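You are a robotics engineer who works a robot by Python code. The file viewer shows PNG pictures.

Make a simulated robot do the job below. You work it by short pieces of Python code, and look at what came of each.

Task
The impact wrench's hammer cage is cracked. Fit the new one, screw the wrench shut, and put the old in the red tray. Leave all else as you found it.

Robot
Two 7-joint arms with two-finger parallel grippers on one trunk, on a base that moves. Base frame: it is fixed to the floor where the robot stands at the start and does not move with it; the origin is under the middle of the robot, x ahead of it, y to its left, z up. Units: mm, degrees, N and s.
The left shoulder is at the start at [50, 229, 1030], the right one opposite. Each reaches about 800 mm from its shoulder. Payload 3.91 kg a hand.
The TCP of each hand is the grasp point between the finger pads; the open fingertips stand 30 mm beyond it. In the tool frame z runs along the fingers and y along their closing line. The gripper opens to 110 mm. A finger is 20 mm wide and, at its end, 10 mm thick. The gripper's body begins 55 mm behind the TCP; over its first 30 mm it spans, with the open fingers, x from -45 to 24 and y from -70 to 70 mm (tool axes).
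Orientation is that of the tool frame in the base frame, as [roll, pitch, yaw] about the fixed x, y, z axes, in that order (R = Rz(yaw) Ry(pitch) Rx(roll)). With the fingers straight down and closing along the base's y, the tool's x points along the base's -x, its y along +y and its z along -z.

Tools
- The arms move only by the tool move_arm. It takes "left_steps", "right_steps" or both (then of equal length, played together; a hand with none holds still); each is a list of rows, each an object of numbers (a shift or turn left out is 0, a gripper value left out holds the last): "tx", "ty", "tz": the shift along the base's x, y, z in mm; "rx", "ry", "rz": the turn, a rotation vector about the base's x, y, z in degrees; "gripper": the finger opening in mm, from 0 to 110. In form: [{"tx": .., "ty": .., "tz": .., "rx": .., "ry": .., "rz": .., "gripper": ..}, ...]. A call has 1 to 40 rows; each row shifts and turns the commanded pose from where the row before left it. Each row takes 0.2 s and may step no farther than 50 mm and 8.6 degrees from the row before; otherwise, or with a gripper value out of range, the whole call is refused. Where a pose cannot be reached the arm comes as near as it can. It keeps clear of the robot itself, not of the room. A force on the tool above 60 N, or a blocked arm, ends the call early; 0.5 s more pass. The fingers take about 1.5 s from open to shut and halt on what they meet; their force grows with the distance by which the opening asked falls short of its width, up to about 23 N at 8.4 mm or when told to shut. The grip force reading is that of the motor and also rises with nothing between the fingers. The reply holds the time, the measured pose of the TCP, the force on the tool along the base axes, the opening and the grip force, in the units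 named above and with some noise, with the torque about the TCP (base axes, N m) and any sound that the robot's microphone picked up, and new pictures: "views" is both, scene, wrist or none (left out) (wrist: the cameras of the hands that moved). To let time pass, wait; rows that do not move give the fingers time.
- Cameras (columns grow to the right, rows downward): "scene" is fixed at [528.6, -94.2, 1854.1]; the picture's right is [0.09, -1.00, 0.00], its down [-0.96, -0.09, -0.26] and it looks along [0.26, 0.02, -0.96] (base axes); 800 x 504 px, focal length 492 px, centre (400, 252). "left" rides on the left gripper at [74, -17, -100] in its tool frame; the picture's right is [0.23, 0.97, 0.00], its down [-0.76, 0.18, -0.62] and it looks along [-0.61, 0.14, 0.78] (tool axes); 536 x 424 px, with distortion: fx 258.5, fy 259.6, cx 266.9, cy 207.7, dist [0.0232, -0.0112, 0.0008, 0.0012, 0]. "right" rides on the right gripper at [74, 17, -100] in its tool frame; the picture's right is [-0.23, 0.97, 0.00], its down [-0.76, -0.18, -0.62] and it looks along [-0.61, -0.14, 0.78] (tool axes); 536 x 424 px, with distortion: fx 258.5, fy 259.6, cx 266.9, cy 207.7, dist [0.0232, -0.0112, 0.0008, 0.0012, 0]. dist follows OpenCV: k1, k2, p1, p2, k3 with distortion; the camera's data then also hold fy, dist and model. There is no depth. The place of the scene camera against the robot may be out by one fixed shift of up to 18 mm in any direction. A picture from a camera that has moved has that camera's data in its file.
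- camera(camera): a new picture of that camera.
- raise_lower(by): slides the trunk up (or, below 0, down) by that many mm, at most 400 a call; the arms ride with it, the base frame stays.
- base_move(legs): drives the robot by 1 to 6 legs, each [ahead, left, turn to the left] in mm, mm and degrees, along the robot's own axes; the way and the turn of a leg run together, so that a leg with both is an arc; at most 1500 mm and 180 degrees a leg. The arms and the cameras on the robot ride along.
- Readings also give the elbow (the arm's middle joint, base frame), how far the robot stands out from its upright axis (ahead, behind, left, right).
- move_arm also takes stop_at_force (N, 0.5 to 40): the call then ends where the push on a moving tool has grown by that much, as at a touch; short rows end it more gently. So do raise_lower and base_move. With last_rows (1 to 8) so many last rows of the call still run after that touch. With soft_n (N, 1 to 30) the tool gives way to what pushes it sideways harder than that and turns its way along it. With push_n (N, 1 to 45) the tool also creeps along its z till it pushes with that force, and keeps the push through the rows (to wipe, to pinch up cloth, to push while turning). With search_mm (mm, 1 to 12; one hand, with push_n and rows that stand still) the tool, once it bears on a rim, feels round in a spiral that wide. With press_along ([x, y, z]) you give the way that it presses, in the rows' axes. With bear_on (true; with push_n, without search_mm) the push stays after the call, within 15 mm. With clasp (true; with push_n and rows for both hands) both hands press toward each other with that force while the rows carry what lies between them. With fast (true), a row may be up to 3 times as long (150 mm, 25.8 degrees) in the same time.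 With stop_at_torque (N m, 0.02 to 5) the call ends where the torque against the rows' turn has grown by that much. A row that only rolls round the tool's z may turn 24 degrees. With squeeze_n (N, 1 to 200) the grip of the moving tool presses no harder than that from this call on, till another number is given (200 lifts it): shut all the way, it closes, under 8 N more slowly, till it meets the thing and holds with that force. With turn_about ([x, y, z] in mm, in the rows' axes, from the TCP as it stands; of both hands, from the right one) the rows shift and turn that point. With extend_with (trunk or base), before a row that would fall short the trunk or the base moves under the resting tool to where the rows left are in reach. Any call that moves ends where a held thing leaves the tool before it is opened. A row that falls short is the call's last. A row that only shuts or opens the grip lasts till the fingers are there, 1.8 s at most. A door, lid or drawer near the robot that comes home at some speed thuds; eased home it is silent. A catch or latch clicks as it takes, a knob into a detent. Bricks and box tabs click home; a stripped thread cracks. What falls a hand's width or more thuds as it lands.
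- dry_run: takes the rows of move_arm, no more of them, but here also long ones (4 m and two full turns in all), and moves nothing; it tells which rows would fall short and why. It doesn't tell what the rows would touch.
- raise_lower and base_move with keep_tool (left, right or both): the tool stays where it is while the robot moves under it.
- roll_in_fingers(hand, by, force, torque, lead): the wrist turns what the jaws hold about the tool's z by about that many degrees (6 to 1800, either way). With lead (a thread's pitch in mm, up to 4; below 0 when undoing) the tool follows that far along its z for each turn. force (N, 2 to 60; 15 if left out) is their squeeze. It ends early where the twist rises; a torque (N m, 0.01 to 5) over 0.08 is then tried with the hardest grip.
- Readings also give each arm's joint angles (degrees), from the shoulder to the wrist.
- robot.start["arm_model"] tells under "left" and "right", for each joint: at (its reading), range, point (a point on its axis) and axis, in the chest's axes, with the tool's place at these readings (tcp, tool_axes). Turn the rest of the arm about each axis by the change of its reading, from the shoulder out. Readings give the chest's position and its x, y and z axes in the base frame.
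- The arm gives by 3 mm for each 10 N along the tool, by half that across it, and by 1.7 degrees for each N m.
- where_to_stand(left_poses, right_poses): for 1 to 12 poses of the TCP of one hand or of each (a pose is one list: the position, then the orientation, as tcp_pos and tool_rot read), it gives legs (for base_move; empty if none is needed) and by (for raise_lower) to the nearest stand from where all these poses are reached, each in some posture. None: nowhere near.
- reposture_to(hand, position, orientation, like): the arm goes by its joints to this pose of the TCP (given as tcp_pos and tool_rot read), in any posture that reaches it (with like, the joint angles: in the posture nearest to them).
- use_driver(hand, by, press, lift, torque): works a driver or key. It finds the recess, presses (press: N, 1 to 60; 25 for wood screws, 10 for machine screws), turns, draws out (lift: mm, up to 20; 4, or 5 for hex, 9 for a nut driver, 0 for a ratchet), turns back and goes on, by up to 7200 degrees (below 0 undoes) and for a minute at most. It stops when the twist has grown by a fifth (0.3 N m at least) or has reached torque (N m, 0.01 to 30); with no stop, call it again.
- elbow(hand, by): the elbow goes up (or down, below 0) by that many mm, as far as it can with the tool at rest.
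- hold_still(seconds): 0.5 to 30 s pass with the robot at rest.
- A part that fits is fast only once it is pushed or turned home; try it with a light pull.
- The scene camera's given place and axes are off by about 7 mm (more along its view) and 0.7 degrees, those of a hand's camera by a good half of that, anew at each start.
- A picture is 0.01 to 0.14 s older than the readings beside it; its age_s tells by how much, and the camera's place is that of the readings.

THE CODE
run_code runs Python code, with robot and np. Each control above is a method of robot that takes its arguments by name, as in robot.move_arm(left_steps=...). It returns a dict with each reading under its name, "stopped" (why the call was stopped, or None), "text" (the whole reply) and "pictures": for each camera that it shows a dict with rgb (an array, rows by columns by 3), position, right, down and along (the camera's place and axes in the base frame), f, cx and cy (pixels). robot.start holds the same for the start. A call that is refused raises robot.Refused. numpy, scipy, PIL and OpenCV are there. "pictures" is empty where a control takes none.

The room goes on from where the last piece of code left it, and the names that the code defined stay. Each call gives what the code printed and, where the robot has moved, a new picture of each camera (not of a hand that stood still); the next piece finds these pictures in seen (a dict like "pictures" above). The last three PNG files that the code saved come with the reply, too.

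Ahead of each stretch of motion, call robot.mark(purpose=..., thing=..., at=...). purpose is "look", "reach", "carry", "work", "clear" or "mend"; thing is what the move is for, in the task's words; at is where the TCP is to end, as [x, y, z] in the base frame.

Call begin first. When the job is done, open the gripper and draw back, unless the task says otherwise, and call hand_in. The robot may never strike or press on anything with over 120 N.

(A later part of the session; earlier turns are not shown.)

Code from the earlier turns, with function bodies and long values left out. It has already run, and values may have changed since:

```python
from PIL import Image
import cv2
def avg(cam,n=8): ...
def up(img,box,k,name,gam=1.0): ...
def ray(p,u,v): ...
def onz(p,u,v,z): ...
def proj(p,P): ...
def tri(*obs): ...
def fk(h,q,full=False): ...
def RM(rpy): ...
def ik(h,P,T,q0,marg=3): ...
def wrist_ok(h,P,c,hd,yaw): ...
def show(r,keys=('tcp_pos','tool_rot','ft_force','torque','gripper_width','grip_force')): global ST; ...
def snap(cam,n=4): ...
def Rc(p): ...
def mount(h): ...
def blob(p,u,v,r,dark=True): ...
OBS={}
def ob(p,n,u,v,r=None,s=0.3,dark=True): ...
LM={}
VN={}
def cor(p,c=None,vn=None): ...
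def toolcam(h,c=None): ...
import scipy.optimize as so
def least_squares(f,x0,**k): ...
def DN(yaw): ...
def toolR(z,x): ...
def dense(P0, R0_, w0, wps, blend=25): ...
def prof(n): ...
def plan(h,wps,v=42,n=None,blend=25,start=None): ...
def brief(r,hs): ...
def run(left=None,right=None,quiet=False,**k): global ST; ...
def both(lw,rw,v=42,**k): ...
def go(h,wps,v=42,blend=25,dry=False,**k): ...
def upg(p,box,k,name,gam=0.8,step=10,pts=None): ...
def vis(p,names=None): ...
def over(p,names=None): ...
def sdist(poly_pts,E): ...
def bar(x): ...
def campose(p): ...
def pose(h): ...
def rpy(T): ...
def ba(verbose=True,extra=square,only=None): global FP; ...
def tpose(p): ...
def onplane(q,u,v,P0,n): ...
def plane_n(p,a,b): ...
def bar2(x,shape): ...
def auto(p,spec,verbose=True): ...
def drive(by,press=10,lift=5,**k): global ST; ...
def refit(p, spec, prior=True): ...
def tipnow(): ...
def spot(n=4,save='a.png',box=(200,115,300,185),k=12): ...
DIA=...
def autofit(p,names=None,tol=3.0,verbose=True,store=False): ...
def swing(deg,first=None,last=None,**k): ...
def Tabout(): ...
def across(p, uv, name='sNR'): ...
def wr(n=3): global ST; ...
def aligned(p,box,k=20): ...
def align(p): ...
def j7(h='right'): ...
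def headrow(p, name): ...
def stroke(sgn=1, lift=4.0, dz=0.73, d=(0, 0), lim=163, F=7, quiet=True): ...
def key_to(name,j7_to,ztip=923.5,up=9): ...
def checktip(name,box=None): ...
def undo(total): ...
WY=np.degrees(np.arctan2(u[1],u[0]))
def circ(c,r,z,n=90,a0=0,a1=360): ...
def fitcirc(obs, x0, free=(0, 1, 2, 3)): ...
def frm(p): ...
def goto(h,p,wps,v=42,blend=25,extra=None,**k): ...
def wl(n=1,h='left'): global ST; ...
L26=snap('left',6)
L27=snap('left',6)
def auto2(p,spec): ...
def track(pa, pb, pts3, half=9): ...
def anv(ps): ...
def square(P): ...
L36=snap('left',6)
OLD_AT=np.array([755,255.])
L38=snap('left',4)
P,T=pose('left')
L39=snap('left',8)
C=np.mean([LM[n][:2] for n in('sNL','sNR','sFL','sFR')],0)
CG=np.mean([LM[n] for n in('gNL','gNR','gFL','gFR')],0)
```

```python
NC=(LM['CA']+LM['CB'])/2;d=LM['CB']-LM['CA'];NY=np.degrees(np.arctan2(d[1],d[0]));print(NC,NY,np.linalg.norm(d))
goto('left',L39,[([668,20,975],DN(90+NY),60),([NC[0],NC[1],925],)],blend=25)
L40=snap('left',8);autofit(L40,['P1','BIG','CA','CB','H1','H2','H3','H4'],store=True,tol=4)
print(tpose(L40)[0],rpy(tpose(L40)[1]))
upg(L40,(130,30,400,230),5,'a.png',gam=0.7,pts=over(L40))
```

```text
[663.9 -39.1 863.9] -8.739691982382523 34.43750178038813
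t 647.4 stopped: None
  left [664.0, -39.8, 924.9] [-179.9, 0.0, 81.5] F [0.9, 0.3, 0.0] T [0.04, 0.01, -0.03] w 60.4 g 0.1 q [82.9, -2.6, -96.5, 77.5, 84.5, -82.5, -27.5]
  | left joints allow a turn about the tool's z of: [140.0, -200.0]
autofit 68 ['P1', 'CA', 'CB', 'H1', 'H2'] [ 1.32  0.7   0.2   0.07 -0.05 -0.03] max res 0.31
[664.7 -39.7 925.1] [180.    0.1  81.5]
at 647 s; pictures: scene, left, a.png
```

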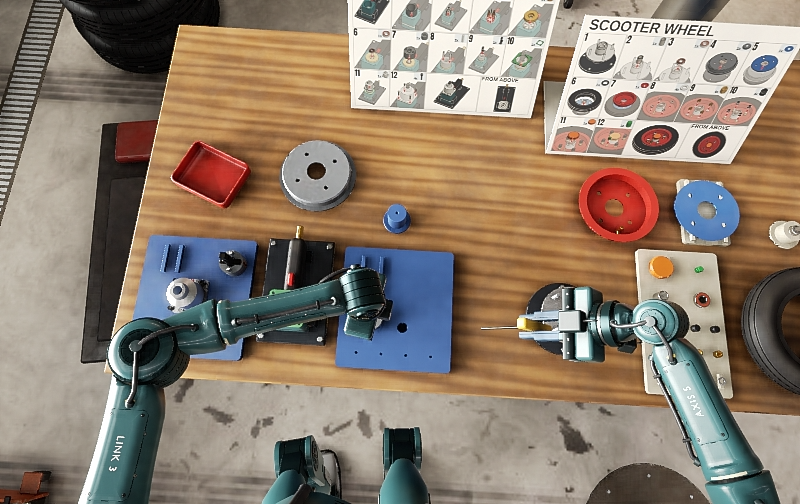

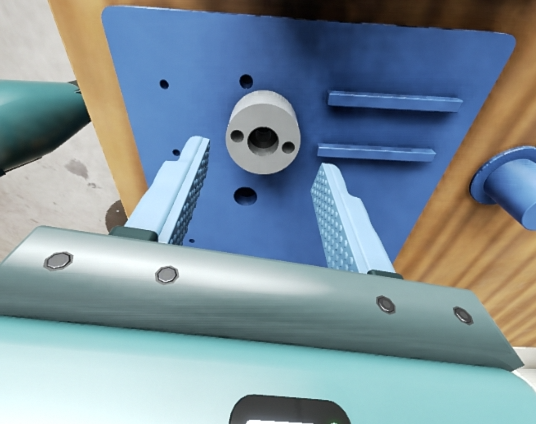

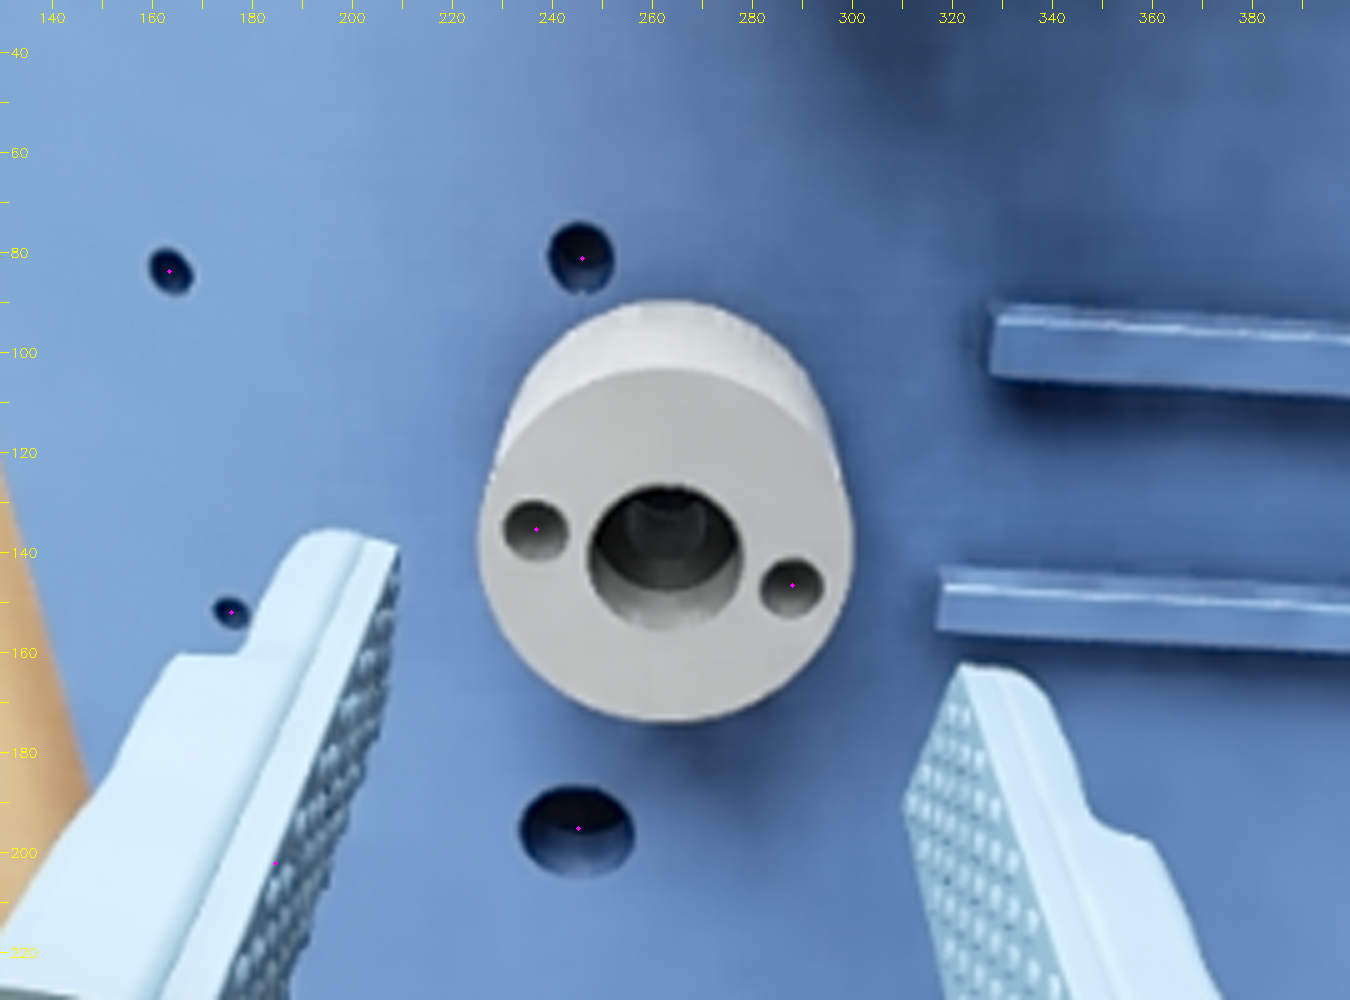

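```python
q=cor(L40)
print(onz(q,317.8,142.7,835.8),[onz(q,317,155.3,z) for z in(844,846,848)],onz(q,328.5,90,835.8),[onz(q,327.7,104,z) for z in (844,846,848)])
x=fitcirc([(L40,[(225.2,137),(236,113),(263,103),(290,114),(300.3,138),(290,163),(263,174),(236,162)])],[*NC[:2],24,863.9],free=(0,1,2))
x2=fitcirc([(L40,[(233,111),(245,95.5),(263,89.4),(281,95),(293,110)])],[x[0],x[1],x[2],835.8],free=(3,))
```

```text
[707.2 -50.  835.8] [array([706.6, -56.5, 844. ]), array([706.1, -55.5, 846. ]), array([705.6, -54.5, 848. ])] [706.7 -11.8 835.8] [array([706.1, -18.5, 844. ]), array([705.6, -17.9, 846. ]), array([705.1, -17.4, 848. ])]
circle [664.05, -39.4, 24.52, 863.9] res 0.55
circle [664.05, -39.4, 24.52, 836.21] res 0.84
at 647 s; pictures: none, as the robot has not moved
```

```python
goto('left',L40,[([664.0,-39.3,877],DN(90+NY),57)],v=22,extra=[dict(gripper=0),dict(),dict()])
L41=snap('left',8);print(autofit(L41,['P1','H1','H2'],tol=4),tpose(L41)[0],rpy(tpose(L41)[1]))
upg(L41,(190,90,340,240),7,'a.png',gam=0.7,pts=over(L41))
```

```text
t 649.5 stopped: None
  left [663.5, -38.0, 876.8] [-179.9, 0.1, 81.1] F [0.4, -0.5, 0.8] T [0.01, -0.04, -0.01] w 49.1 g 23.3 q [78.0, -3.2, -99.3, 74.6, 80.7, -78.6, -29.2]
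  | left_mean force: [-0.01, -0.14, 0.2]
  | right_mean force: [0.23, -0.06, -0.7]
  | left joints allow a turn about the tool's z of: [140.0, -230.0]
autofit 69 ['P1', 'H1', 'H2'] [ 0.33  0.46  0.36  0.04 -0.03 -0.02] max res 0.49
['P1', 'H1', 'H2'] [664.2 -38.  876.6] [-179.8    0.2   81. ]
at 650 s; pictures: scene, left, a.png
```

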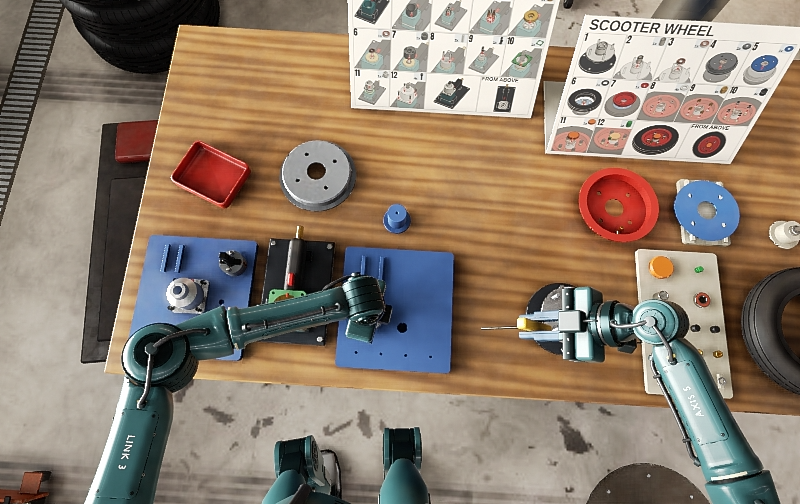

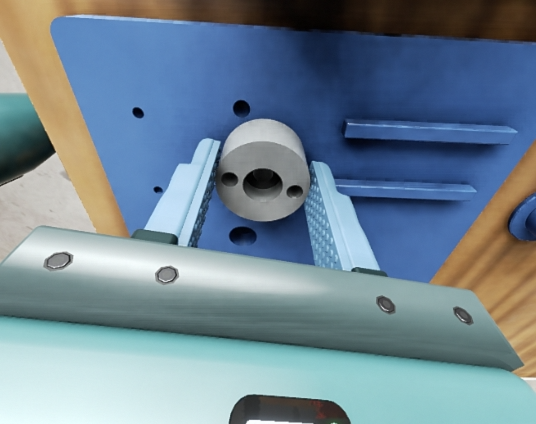

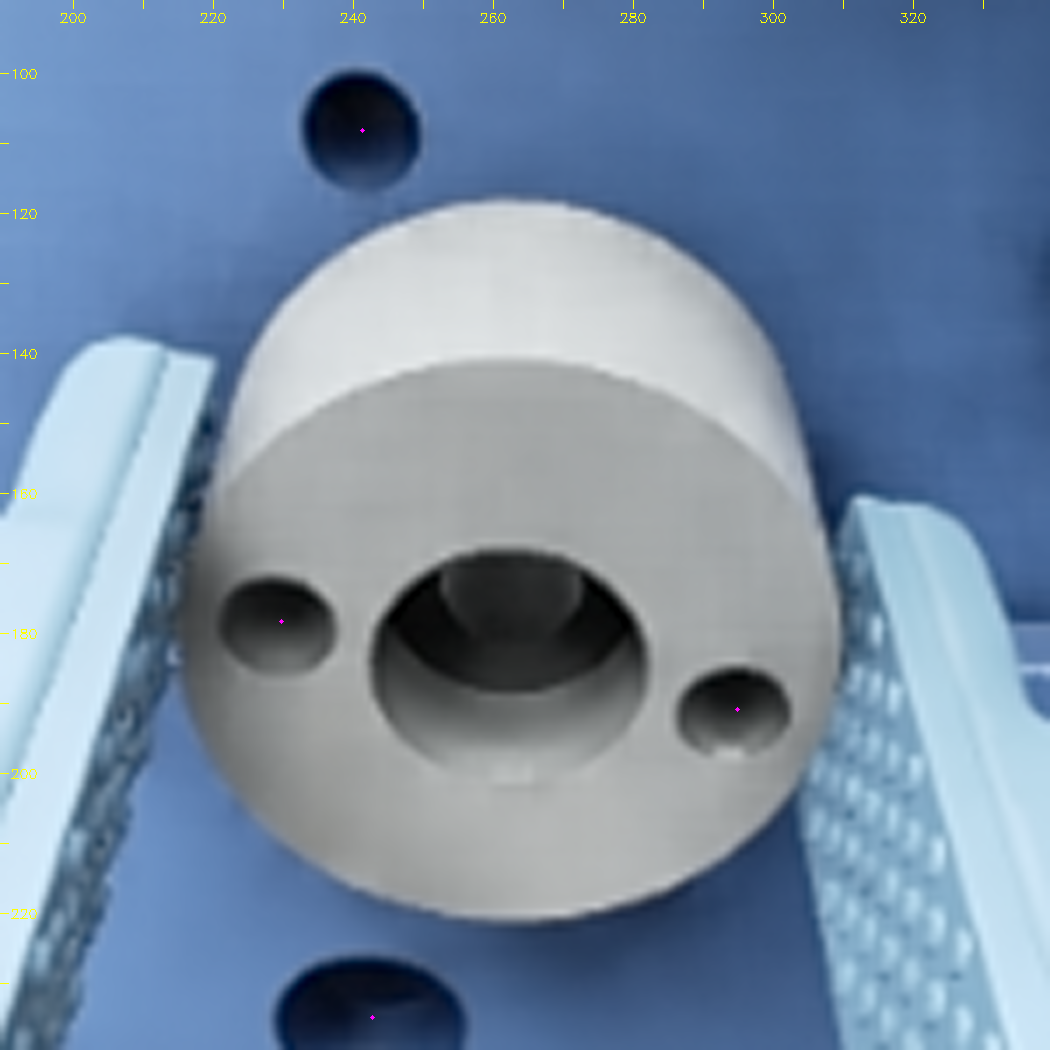

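```python
def edgepts(p,uv,rng=2.0,minc=6,pol=0):
    # move each point of an ordered curve to the strongest edge along its normal
    g=cv2.GaussianBlur(p['rgb'].astype(np.float32),(0,0),0.5);t=np.gradient(uv,axis=0);n=np.c_[t[:,1],-t[:,0]];n/=np.linalg.norm(n,axis=1)[:,None]
    s=np.arange(-rng-.5,rng+.51,0.125);out=[]
    for u,nn in zip(uv,n):
        L=(u+s[:,None]*nn).astype(np.float32);v=cv2.remap(g,L[None,:,0],L[None,:,1],cv2.INTER_CUBIC)[0]
        d=v[8:]-v[:-8];m=np.linalg.norm(d,axis=1)/1.7 if pol==0 else pol*d.mean(1);i=m.argmax()
        if m[i]<minc or i in(0,len(m)-1): continue
        w=np.clip(m-0.7*m[i],0,None)*(np.abs(np.arange(len(m))-i)<=8);out.append(u+nn*(w@s[4:-4])/w.sum())
    return np.array(out)
def circfit(p,x0,arcs,free=(0,1),q=None,rng=2.0,verbose=True):
    # x0: cx,cy,r,z in the frame of camera model q; arcs: (a0,a1) in degrees
    q=q or cor(p);x=np.array(x0,float);free=list(free)
    for it in range(3):
        E=[edgepts(p,proj(q,circ(x[:2],x[2],x[3],max(6,int((a1-a0)/6)),a0,a1)),rng if it==0 else 1.5) for a0,a1 in arcs];E=np.vstack([e for e in E if len(e)])
        def f(y):
            z=x.copy();z[free]=y;return sdist(proj(q,circ(z[:2],z[2],z[3],240)),E)
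        r=so.least_squares(f,x[free],loss='soft_l1',f_scale=0.3);x[free]=r.x
    if verbose: print('circ',x.round(2).tolist(),'n',len(E),'rms',np.sqrt(np.mean(r.fun**2)).round(2))
    return x
TL=toolcam('left')
P,T=tpose(L36);print('old: TCP',P,'C in tool',T.T@(np.r_[C,938]-P))
for z in (P[2]-937.9,): xo=circfit(L36,[-0.4,0,24.5,z],[(-70,-15),(15,70)],(0,1,2),TL)
circfit(L36,[-0.4,0,24.5,P[2]-909.9],[(-50,50)],(0,1),TL)
P,T=tpose(L41);z=P[2]-863.9
xn=circfit(L41,[-1.4,0,24.5,z],[(-70,70),(110,250)],(0,1,2),TL);circfit(L41,[-1.4,0,24.5,z],[(-70,70),(110,250)],(0,1,2,3),TL)
circfit(L41,[-1.4,0,24.5,z+28],[(-50,50)],(0,1),TL)
circfit(L41,[-1.4,0,10,z],[(-120,120)],(0,1,2),TL)
ha=circfit(L41,[-1.4,-17.2,4.3,z],[(0,354)],(0,1,2),TL);hb=circfit(L41,[-1.4,17.2,4.3,z],[(0,354)],(0,1,2),TL)
```

```text
old: TCP [662.3 119.8 946.8] C in tool [-0.4 -0.2  8.8]
circ [-0.29, -0.08, 24.41, 8.9] n 18 rms 0.32
circ [-0.29, -0.27, 24.5, 36.9] n 16 rms 0.11
circ [-1.6, -0.12, 24.44, 12.75] n 43 rms 0.16
circ [-82.83, 16.28, 51.48, 136.01] n 43 rms 0.16
circ [-1.5, -0.12, 24.5, 40.75] n 16 rms 0.09
circ [-1.61, -0.16, 10.31, 12.75] n 40 rms 0.09
circ [-1.62, -17.33, 4.26, 12.75] n 59 rms 0.08
circ [-1.62, 17.06, 4.28, 12.75] n 52 rms 0.09
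at 650 s; pictures: none, as the robot has not moved
```

```python
CT=np.array([-1.6,-0.13,40.75]);T1=DN(180+WY)
tgt=np.r_[C,930]-T1@CT
robot.mark(purpose='carry',thing='new hammer cage onto the shaft',at=(tgt-[0,0,20]).tolist())
P,T=tpose(L41)
goto('left',L41,[(P+[0,0,35],),([663,30,985],DN(130)),(tgt+[0,-8,14],T1),(tgt,)],v=36,blend=16)
L42=snap('left',8)
DIA.update(gNR=6,gNL=6,gFR=6,gFL=6)
def fitw(p,names=('gNR','gNL','LH','SL1','SL2','SL3','P1','H1')):
    nm=autofit(p,list(names),tol=4);P,T=tpose(p)
    with np.printoptions(precision=2): print('pose',P,rpy(T))
    return P,T
P,T=fitw(L42)
xn=circfit(L42,[-1.6,0,24.45,12.75],[(-70,70),(110,250)],(0,1),TL);circfit(L42,[-1.5,0,24.5,40.75],[(-50,50)],(0,1),TL)
with np.printoptions(precision=2): print('cage bottom',P+T@CT,C)
upg(L42,(170,40,360,240),5,'a.png',gam=0.7,pts=over(L42))
```

```text
t 653.8 stopped: None
  left [661.0, 120.4, 972.0] [-179.9, -0.2, -178.6] F [0.9, 0.3, -3.7] T [-0.01, 0.01, 0.01] w 49.1 g 22.9 q [86.3, 25.2, -92.0, 97.6, 86.5, -86.8, 63.9]
  | left joints allow a turn about the tool's z of: [230.0, -110.0]
autofit 70 ['gNR', 'gNL', 'LH'] [ 0.44  0.46 -0.45 -0.04 -0.03 -0.07] max res 0.23
pose [661.21 120.18 971.74] [-179.75   -0.22 -178.68]
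circ [-1.6, -0.2, 24.45, 12.75] n 45 rms 0.3
circ [-1.41, -0.16, 24.5, 40.75] n 16 rms 0.18
cage bottom [662.66 119.91 930.99] [662.69 119.69]
at 654 s; pictures: scene, left, a.png
```

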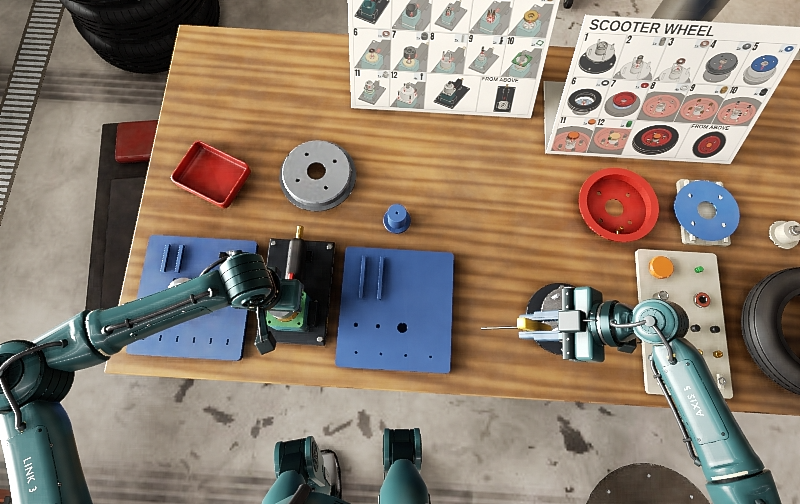

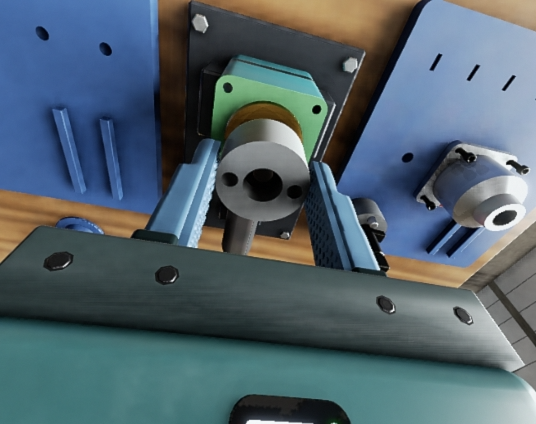

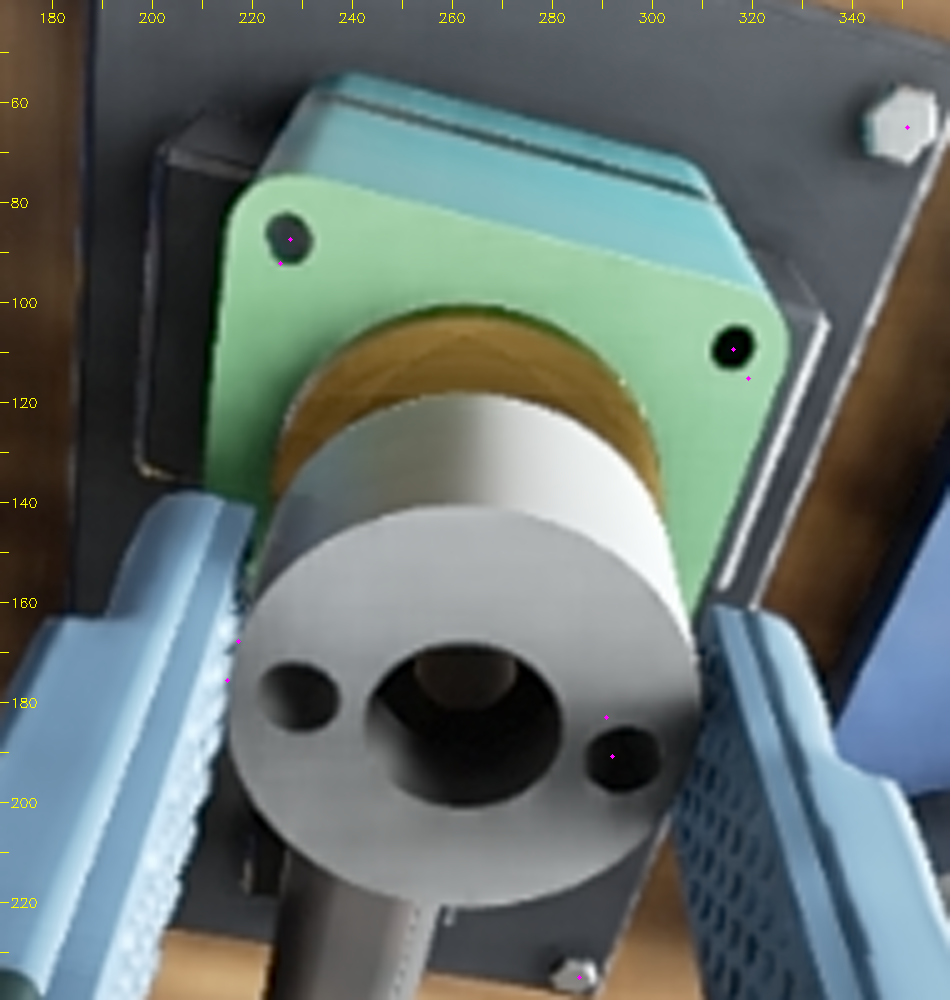

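```python
run(left=[dict(tz=-3,ty=-0.1)]*2+[dict(tz=-2)]*2+[dict(tz=-3)]*3+[dict(tz=-2)]*4,stop_at_force=8)
L43=snap('left',8);P,T=fitw(L43,('gNR','gNL','LH','SL1','SL2'));print('cage bottom',P+T@CT)
circfit(L43,[-1.6,0,24.45,12.75],[(-70,70),(110,250)],(0,1),TL)
Image.fromarray(np.hstack([upg(p,(200,80,330,230),5,None,gam=0.7) for p in (L36,L43)])).save('a.png')
```

```text
t 656.5 stopped: stopped in row 11 (left hand): the force on the tool changed by as much as was asked; the commanded pose now lies on the row's line, as far along as the tool got
  left [660.9, 119.6, 952.3] [-179.8, -0.2, -178.8] F [-0.7, 0.2, -2.5] T [0.04, -0.03, 0.0] w 49.1 g 23.1 q [84.1, 24.9, -93.0, 96.9, 84.2, -85.0, 63.7]
  | left joints allow a turn about the tool's z of: [230.0, -110.0]
  | stopped in row 11 (left hand): the force on the tool changed by as much as was asked; the commanded pose now lies on the row's line, as far along as the tool got
autofit 71 ['gNR', 'gNL', 'LH'] [-0.61  0.22  0.01  0.01  0.07  0.03] max res 0.08
pose [661.4  119.44 950.37] [-179.79   -0.18 -178.89]
cage bottom [662.9 119.2 909.6]
circ [-1.57, -0.2, 24.45, 12.75] n 43 rms 0.28
at 657 s; pictures: scene, left, a.png
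```

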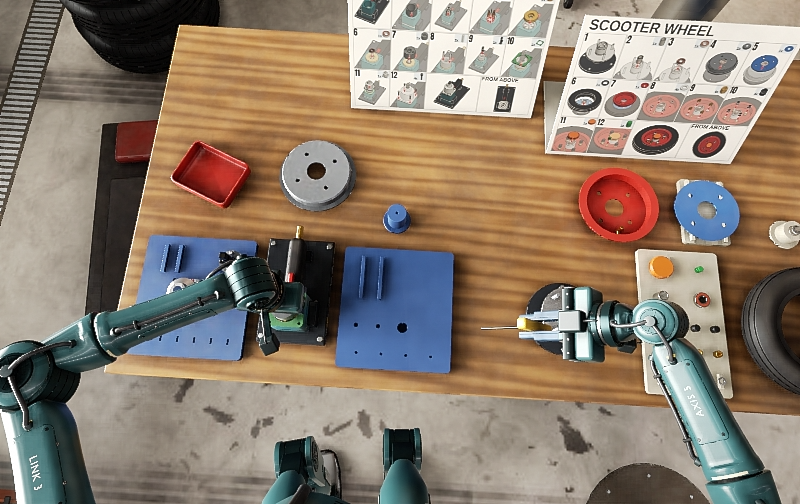

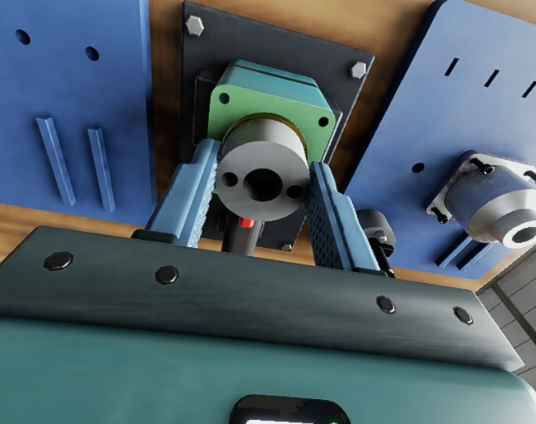

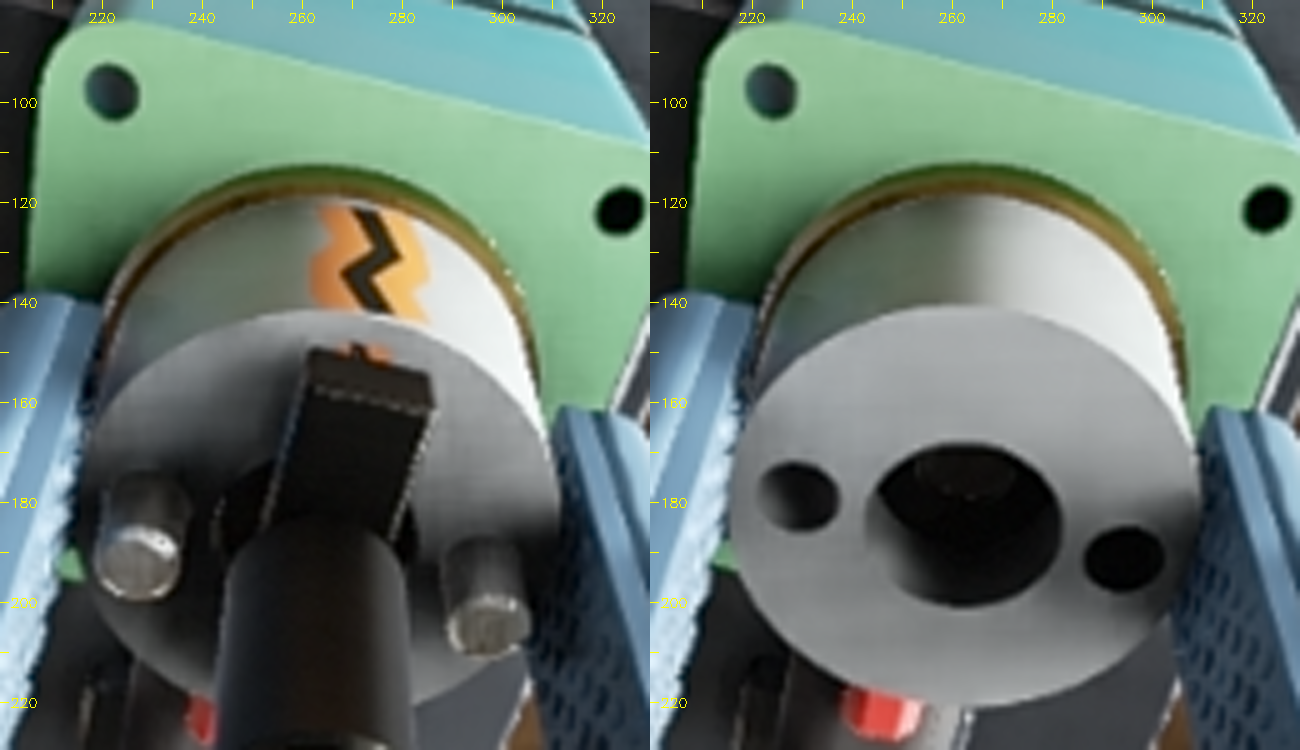

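```python
NEWH=[P+T@np.array([-1.6,s*17.2-0.15,12.75]) for s in(-1,1)];print(NEWH)
robot.mark(purpose='clear',thing='new hammer cage',at=[661,120,985])
run(left=[dict(tz=-0.8),dict(gripper=60)],quiet=True)
P,T=pose('left')
robot.mark(purpose='reach',thing='first hammer pin',at=[733,255.7,895])
go('left',[(P+[0,0,36],),([715,235,975],None,30),([724,255.7,935],None,24)],blend=18)
L44=snap('left',8);P,T=fitw(L44,('LH','SL1','SL2','gFL','gFR','gNL','gNR'))
upg(L44,(200,70,330,230),7,'a.png',gam=0.7,pts=over(L44))
```

```text
[array([663.3, 102.1, 937.7]), array([662.6, 136.5, 937.6])]
t 659.4 stopped: None
  left [724.2, 256.1, 933.6] [179.9, -0.3, -178.9] F [-0.1, -0.6, 0.7] T [0.01, -0.01, 0.0] w 24.0 g 0.1 q [83.2, 34.6, -92.7, 80.9, 85.7, -83.0, 37.9]
  | left joints allow a turn about the tool's z of: [210.0, -130.0]
autofit 72 ['LH', 'gFL'] [-0.13  0.12  1.38  0.    0.05  0.08] max res 0.16
pose [724.18 256.01 933.52] [ 179.9    -0.27 -178.79]
at 659 s; pictures: scene, left, a.png
```

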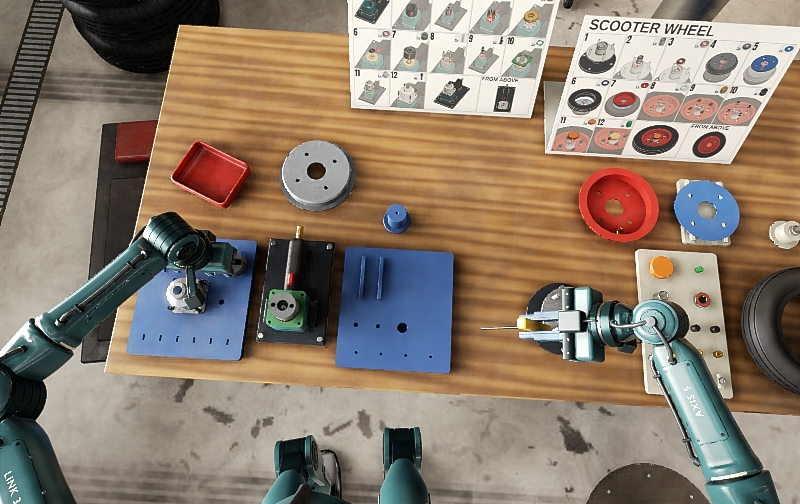

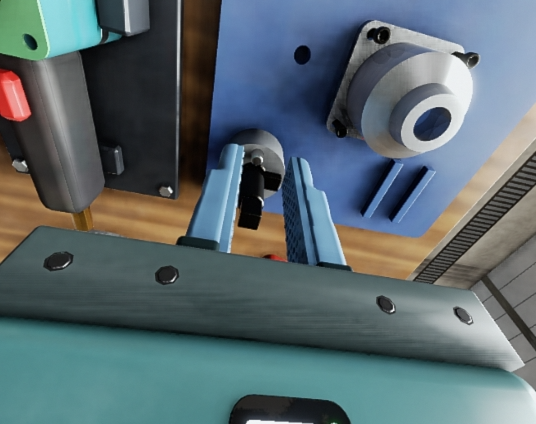

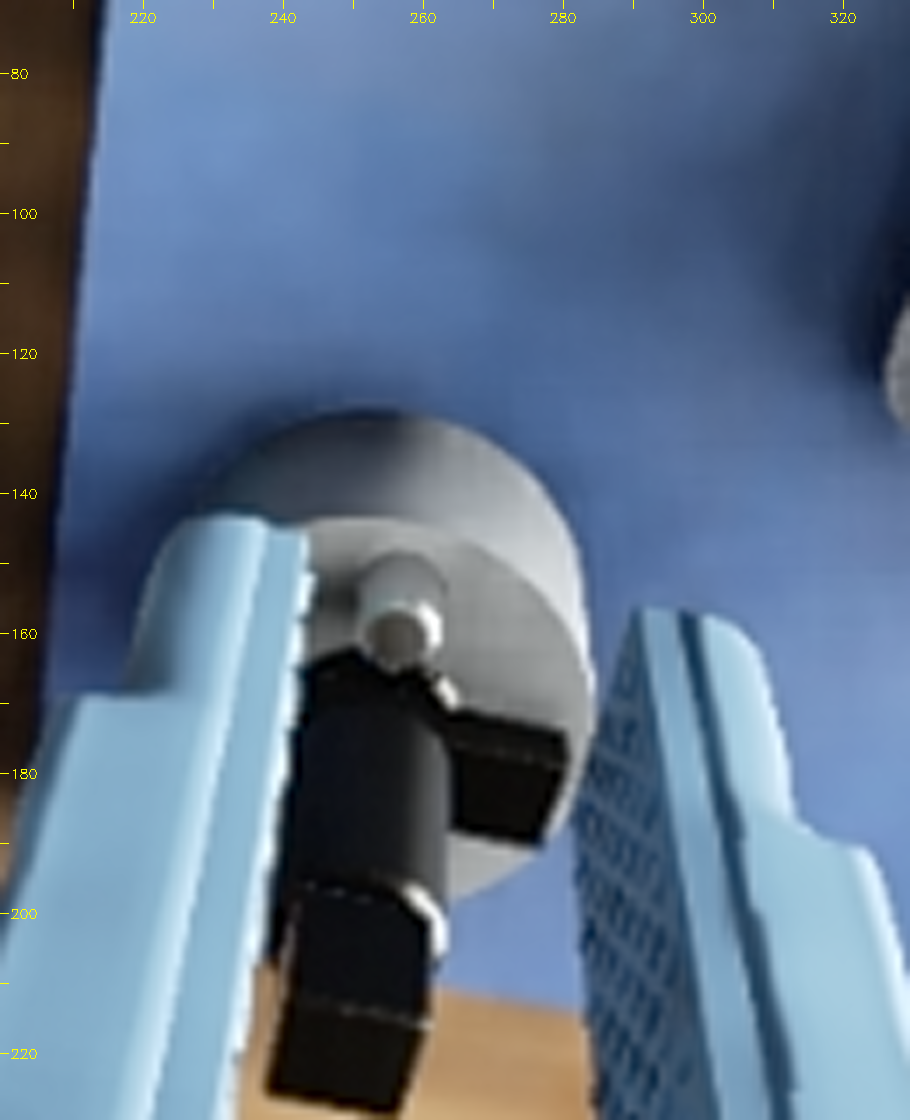

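```python
q=cor(L44)
xo=circfit(L44,[754.5,255.7,24.45,863.9],[(100,195)],(0,1));circfit(L44,[754.5,255.7,24.45,835.9],[(125,215)],(0,1))
for z in (871,873,875): print(z,onz(q,256.3,160.5,z))
print('pin base',onz(q,256.8,148.3,863.9))
for uv in((241,212.8),(260.3,215.8),(256.3,228.3),(237.8,225.3)): print(onz(q,*uv,916))
Pp,Tp=tpose(L38);print(Pp,Pp+Tp@[-0.3,-0.15,9])
# pin in the earlier in-hand picture
a=circfit(L36,[-0.3,-17.3,3.2,-0.5],[(0,354)],(0,1,2),TL);b=circfit(L36,[-0.3,17.1,3.2,-0.5],[(0,354)],(0,1,2),TL)
for z in (-2,-1,0,1): print(z,onz(TL,227.4,193.3,z),onz(TL,297.2,205.7,z))
```

```text
circ [754.47, 254.56, 24.45, 863.9] n 15 rms 0.46
circ [754.35, 254.47, 24.45, 835.9] n 15 rms 0.1
871 [738.9 254.3 871. ]
873 [737.8 254.2 873. ]
875 [736.8 254.  875. ]
pin base [733.3 253.2 863.9]
[750.4 249.  916. ]
[749.9 260.5 916. ]
[760.2 260.4 916. ]
[760.5 248.9 916. ]
[753.9 254.1 872.3] [753.7 253.8 863.3]
circ [-0.29, -17.14, 4.08, -0.5] n 57 rms 0.26
circ [0.13, 16.96, 3.82, -0.5] n 59 rms 0.48
-2 [  0.3 -16.8  -2. ] [ 0.6 16.6 -2. ]
-1 [ -0.4 -16.8  -1. ] [-0.2 16.9 -1. ]
0 [ -1.1 -16.8   0. ] [-0.9 17.2  0. ]
1 [ -1.9 -16.9   1. ] [-1.7 17.6  1. ]
at 659 s; pictures: none, as the robot has not moved
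```

```python
OLDC=np.array([754.4,254.4])
goto('left',L44,[([733.0,254.1,915],DN(180+WY),18),([733.0,254.1,895.2],None,16)],v=16,blend=8,extra=[dict(gripper=0),dict(),dict()])
L45=snap('left',8);P,T=fitw(L45,('LH',));upg(L45,(220,110,310,210),10,'a.png',gam=0.7)
```

```text
t 661.7 stopped: None
  left [732.9, 254.1, 895.6] [-179.6, 0.1, -178.8] F [-0.7, 0.0, 0.0] T [0.01, 0.05, 0.03] w 6.6 g 23.1 q [79.3, 32.1, -93.1, 76.2, 83.4, -79.0, 36.2]
  | left_mean force: [-0.21, 0.65, 0.01]
  | right_mean force: [0.0, -0.11, -0.55]
  | left joints allow a turn about the tool's z of: [200.0, -130.0]
autofit 73 ['LH'] [-0.4   0.43  0.05  0.04  0.04  0.01] max res 0.06
pose [733.31 253.39 895.17] [-179.75    0.27 -178.9 ]
at 662 s; pictures: scene, left, a.png
```

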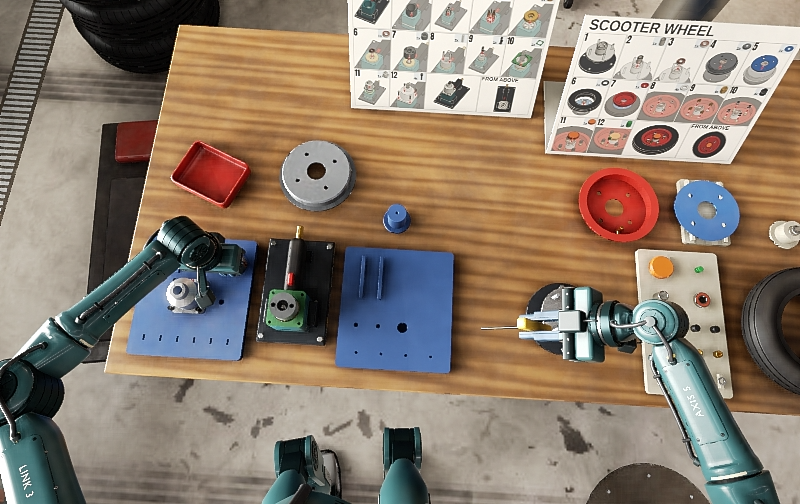

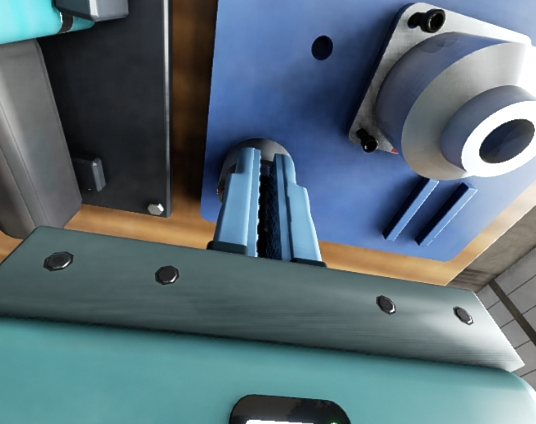

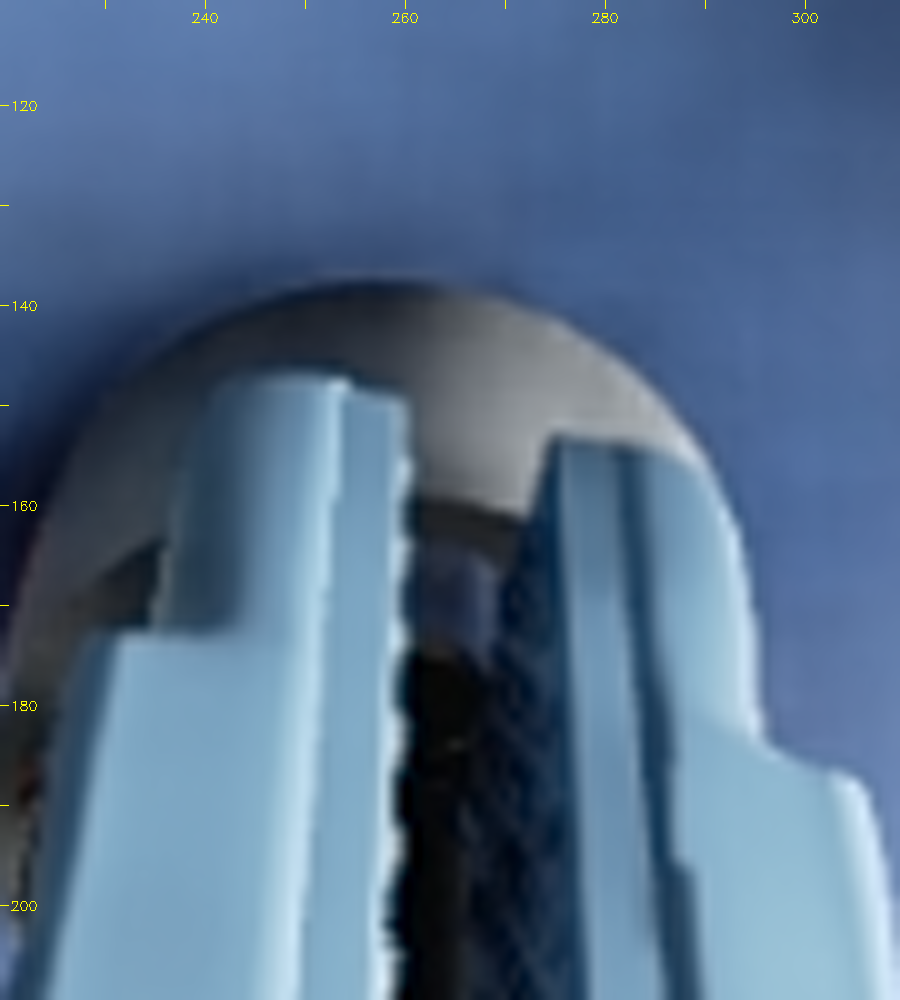

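```python
PIN1_GRIP=tpose(L45)
robot.mark(purpose='carry',thing='first hammer pin into the new cage',at=[659,102,969])
run(left=[dict(tz=2,ty=0.2)]+[dict(tz=4.5)]*6,stop_at_force=3.2)
L46=snap('left',8);P,T=fitw(L46,('LH',));upg(L46,(220,110,310,210),10,'a.png',gam=0.7)
```

```text
t 663.6 stopped: None
  left [733.1, 254.0, 925.6] [-179.6, 0.1, -178.8] F [0.7, 0.2, -0.6] T [-0.01, -0.02, 0.01] w 6.6 g 22.9 q [82.2, 32.9, -92.7, 78.0, 85.3, -81.5, 36.7]
  | left joints allow a turn about the tool's z of: [200.0, -130.0]
autofit 74 ['LH'] [-0.45  0.01 -0.03  0.    0.05  0.01] max res 0.05
pose [733.54 253.49 924.15] [-179.63    0.11 -178.79]
at 664 s; pictures: scene, left, a.png
```

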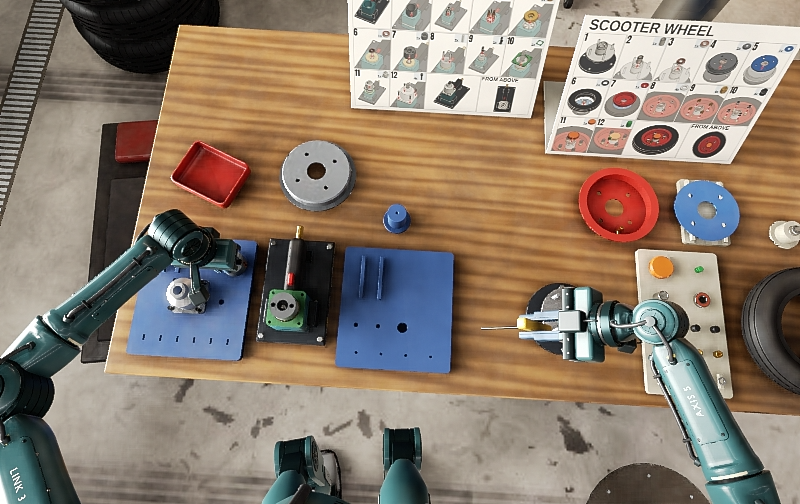

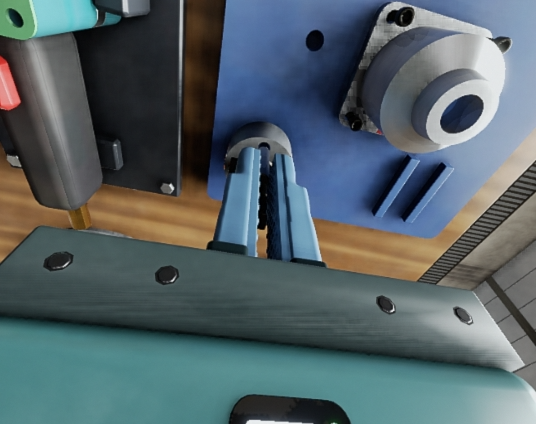

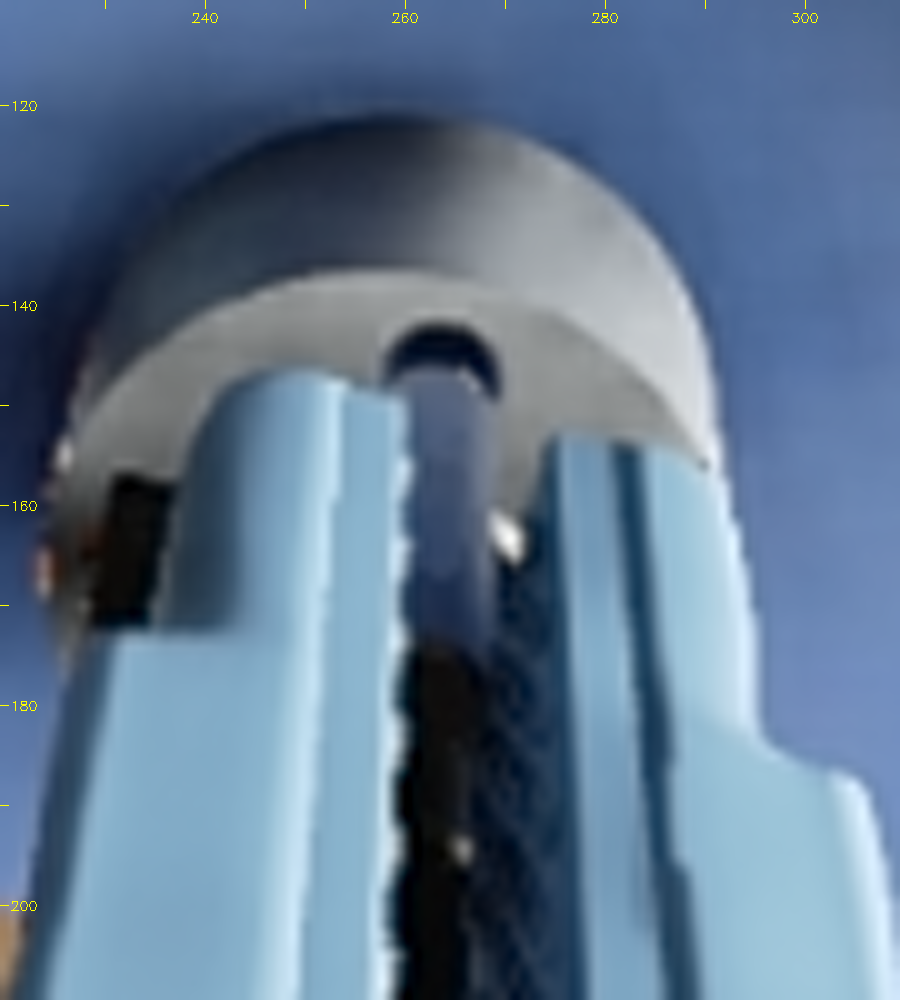

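```python
P5,T5=tpose(L45);P6,T6=tpose(L46)
c5=T5.T@(np.r_[OLDC,835.9]-P5);print(c5)
b5=circfit(L45,[c5[0],c5[1],24.45,c5[2]],[(-60,60)],(0,1),TL)
c6=T6.T@(np.r_[OLDC,863.9]-P6);print(c6)
b6=circfit(L46,[c6[0],c6[1],24.45,c6[2]],[(-50,50)],(0,1),TL);circfit(L46,[c6[0],c6[1],24.45,c6[2]+28],[(-50,50)],(0,1),TL)
h6=circfit(L46,[b6[0]+17.2,b6[1],4.27,c6[2]],[(-70,70)],(0,1),TL)
for x in(-3.5,-4,-4.5): print(x,onplane(TL,263.6,146,np.array([x+3.7,0,0]),np.array([1.,0,0])),onplane(TL,263.6,174,np.array([x+4,0,0]),np.array([1.,0,0])))
print('right edge',[onplane(TL,u,v,np.array([-4,0,0]),np.array([1.,0,0])) for u,v in((268.6,151),(268.6,160))])
```

```text
[-20.8   0.9  59.4]
circ [-20.82, 0.77, 24.45, 59.37] n 18 rms 0.19
[-20.8   0.9  60.3]
circ [-20.73, 0.56, 24.45, 60.29] n 15 rms 0.15
circ [-20.67, 0.88, 24.45, 88.29] n 16 rms 0.09
circ [-3.58, 0.49, 4.27, 60.29] n 23 rms 0.17
-3.5 [ 0.2 -0.2 55. ] [ 0.5  0.  20.7]
-4 [-0.3 -0.1 56.1] [ 0.   0.1 21.5]
-4.5 [-0.8  0.  57.1] [-0.5  0.2 22.3]
right edge [array([-4. ,  4.1, 58.2]), array([-4. ,  4. , 45.9])]
at 664 s; pictures: none, as the robot has not moved
```

```python
PT=np.array([-3.6,0.1,55.3])
tgt=NEWH[0]+[0,0,6.5]-T1@PT
goto('left',L46,[(P6+[-8,0,45],T1),([690,190,1020],),(tgt+[3,10,18],),(tgt,)],v=38,blend=16)
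L47=snap('left',8);P,T=fitw(L47,('gNR','gNL','gFL','LH','SL1','SL2','P1'))
def newcage(p,P,T):
    c=T.T@(np.r_[C,937.8]-P)
    b=circfit(p,[c[0],c[1],24.45,c[2]],[(-85,85)],(0,1),TL);print('pred',c)
    return b,c
b,c=newcage(L47,P,T)
upg(L47,(220,80,340,200),9,'a.png',gam=0.7,pts=proj(TL,np.vstack([circ([b[0],b[1]-17.2],4.27,c[2],24),circ([b[0],b[1]+17.2],4.27,c[2],24),circ(PT[:2],3.7,PT[2],12)])))
```

```text
t 665.9 stopped: None
  left [657.8, 101.7, 1001.2] [179.9, 0.2, -178.9] F [-0.6, 0.3, -0.4] T [0.0, -0.02, 0.01] w 6.6 g 23.0 q [89.0, 22.6, -89.7, 97.8, 88.9, -90.1, 66.4]
  | left joints allow a turn about the tool's z of: [230.0, -100.0]
autofit 75 ['gNR', 'gNL', 'LH', 'SL1', 'SL2', 'P1'] [ 0.06  0.15  0.54 -0.01 -0.04  0.01] max res 0.33
pose [ 658.25  102.1  1000.42] [ 179.89    0.15 -178.93]
circ [-4.7, 16.95, 24.45, 62.67] n 25 rms 0.26
pred [-4.6 17.4 62.7]
at 666 s; pictures: scene, left, a.png
```

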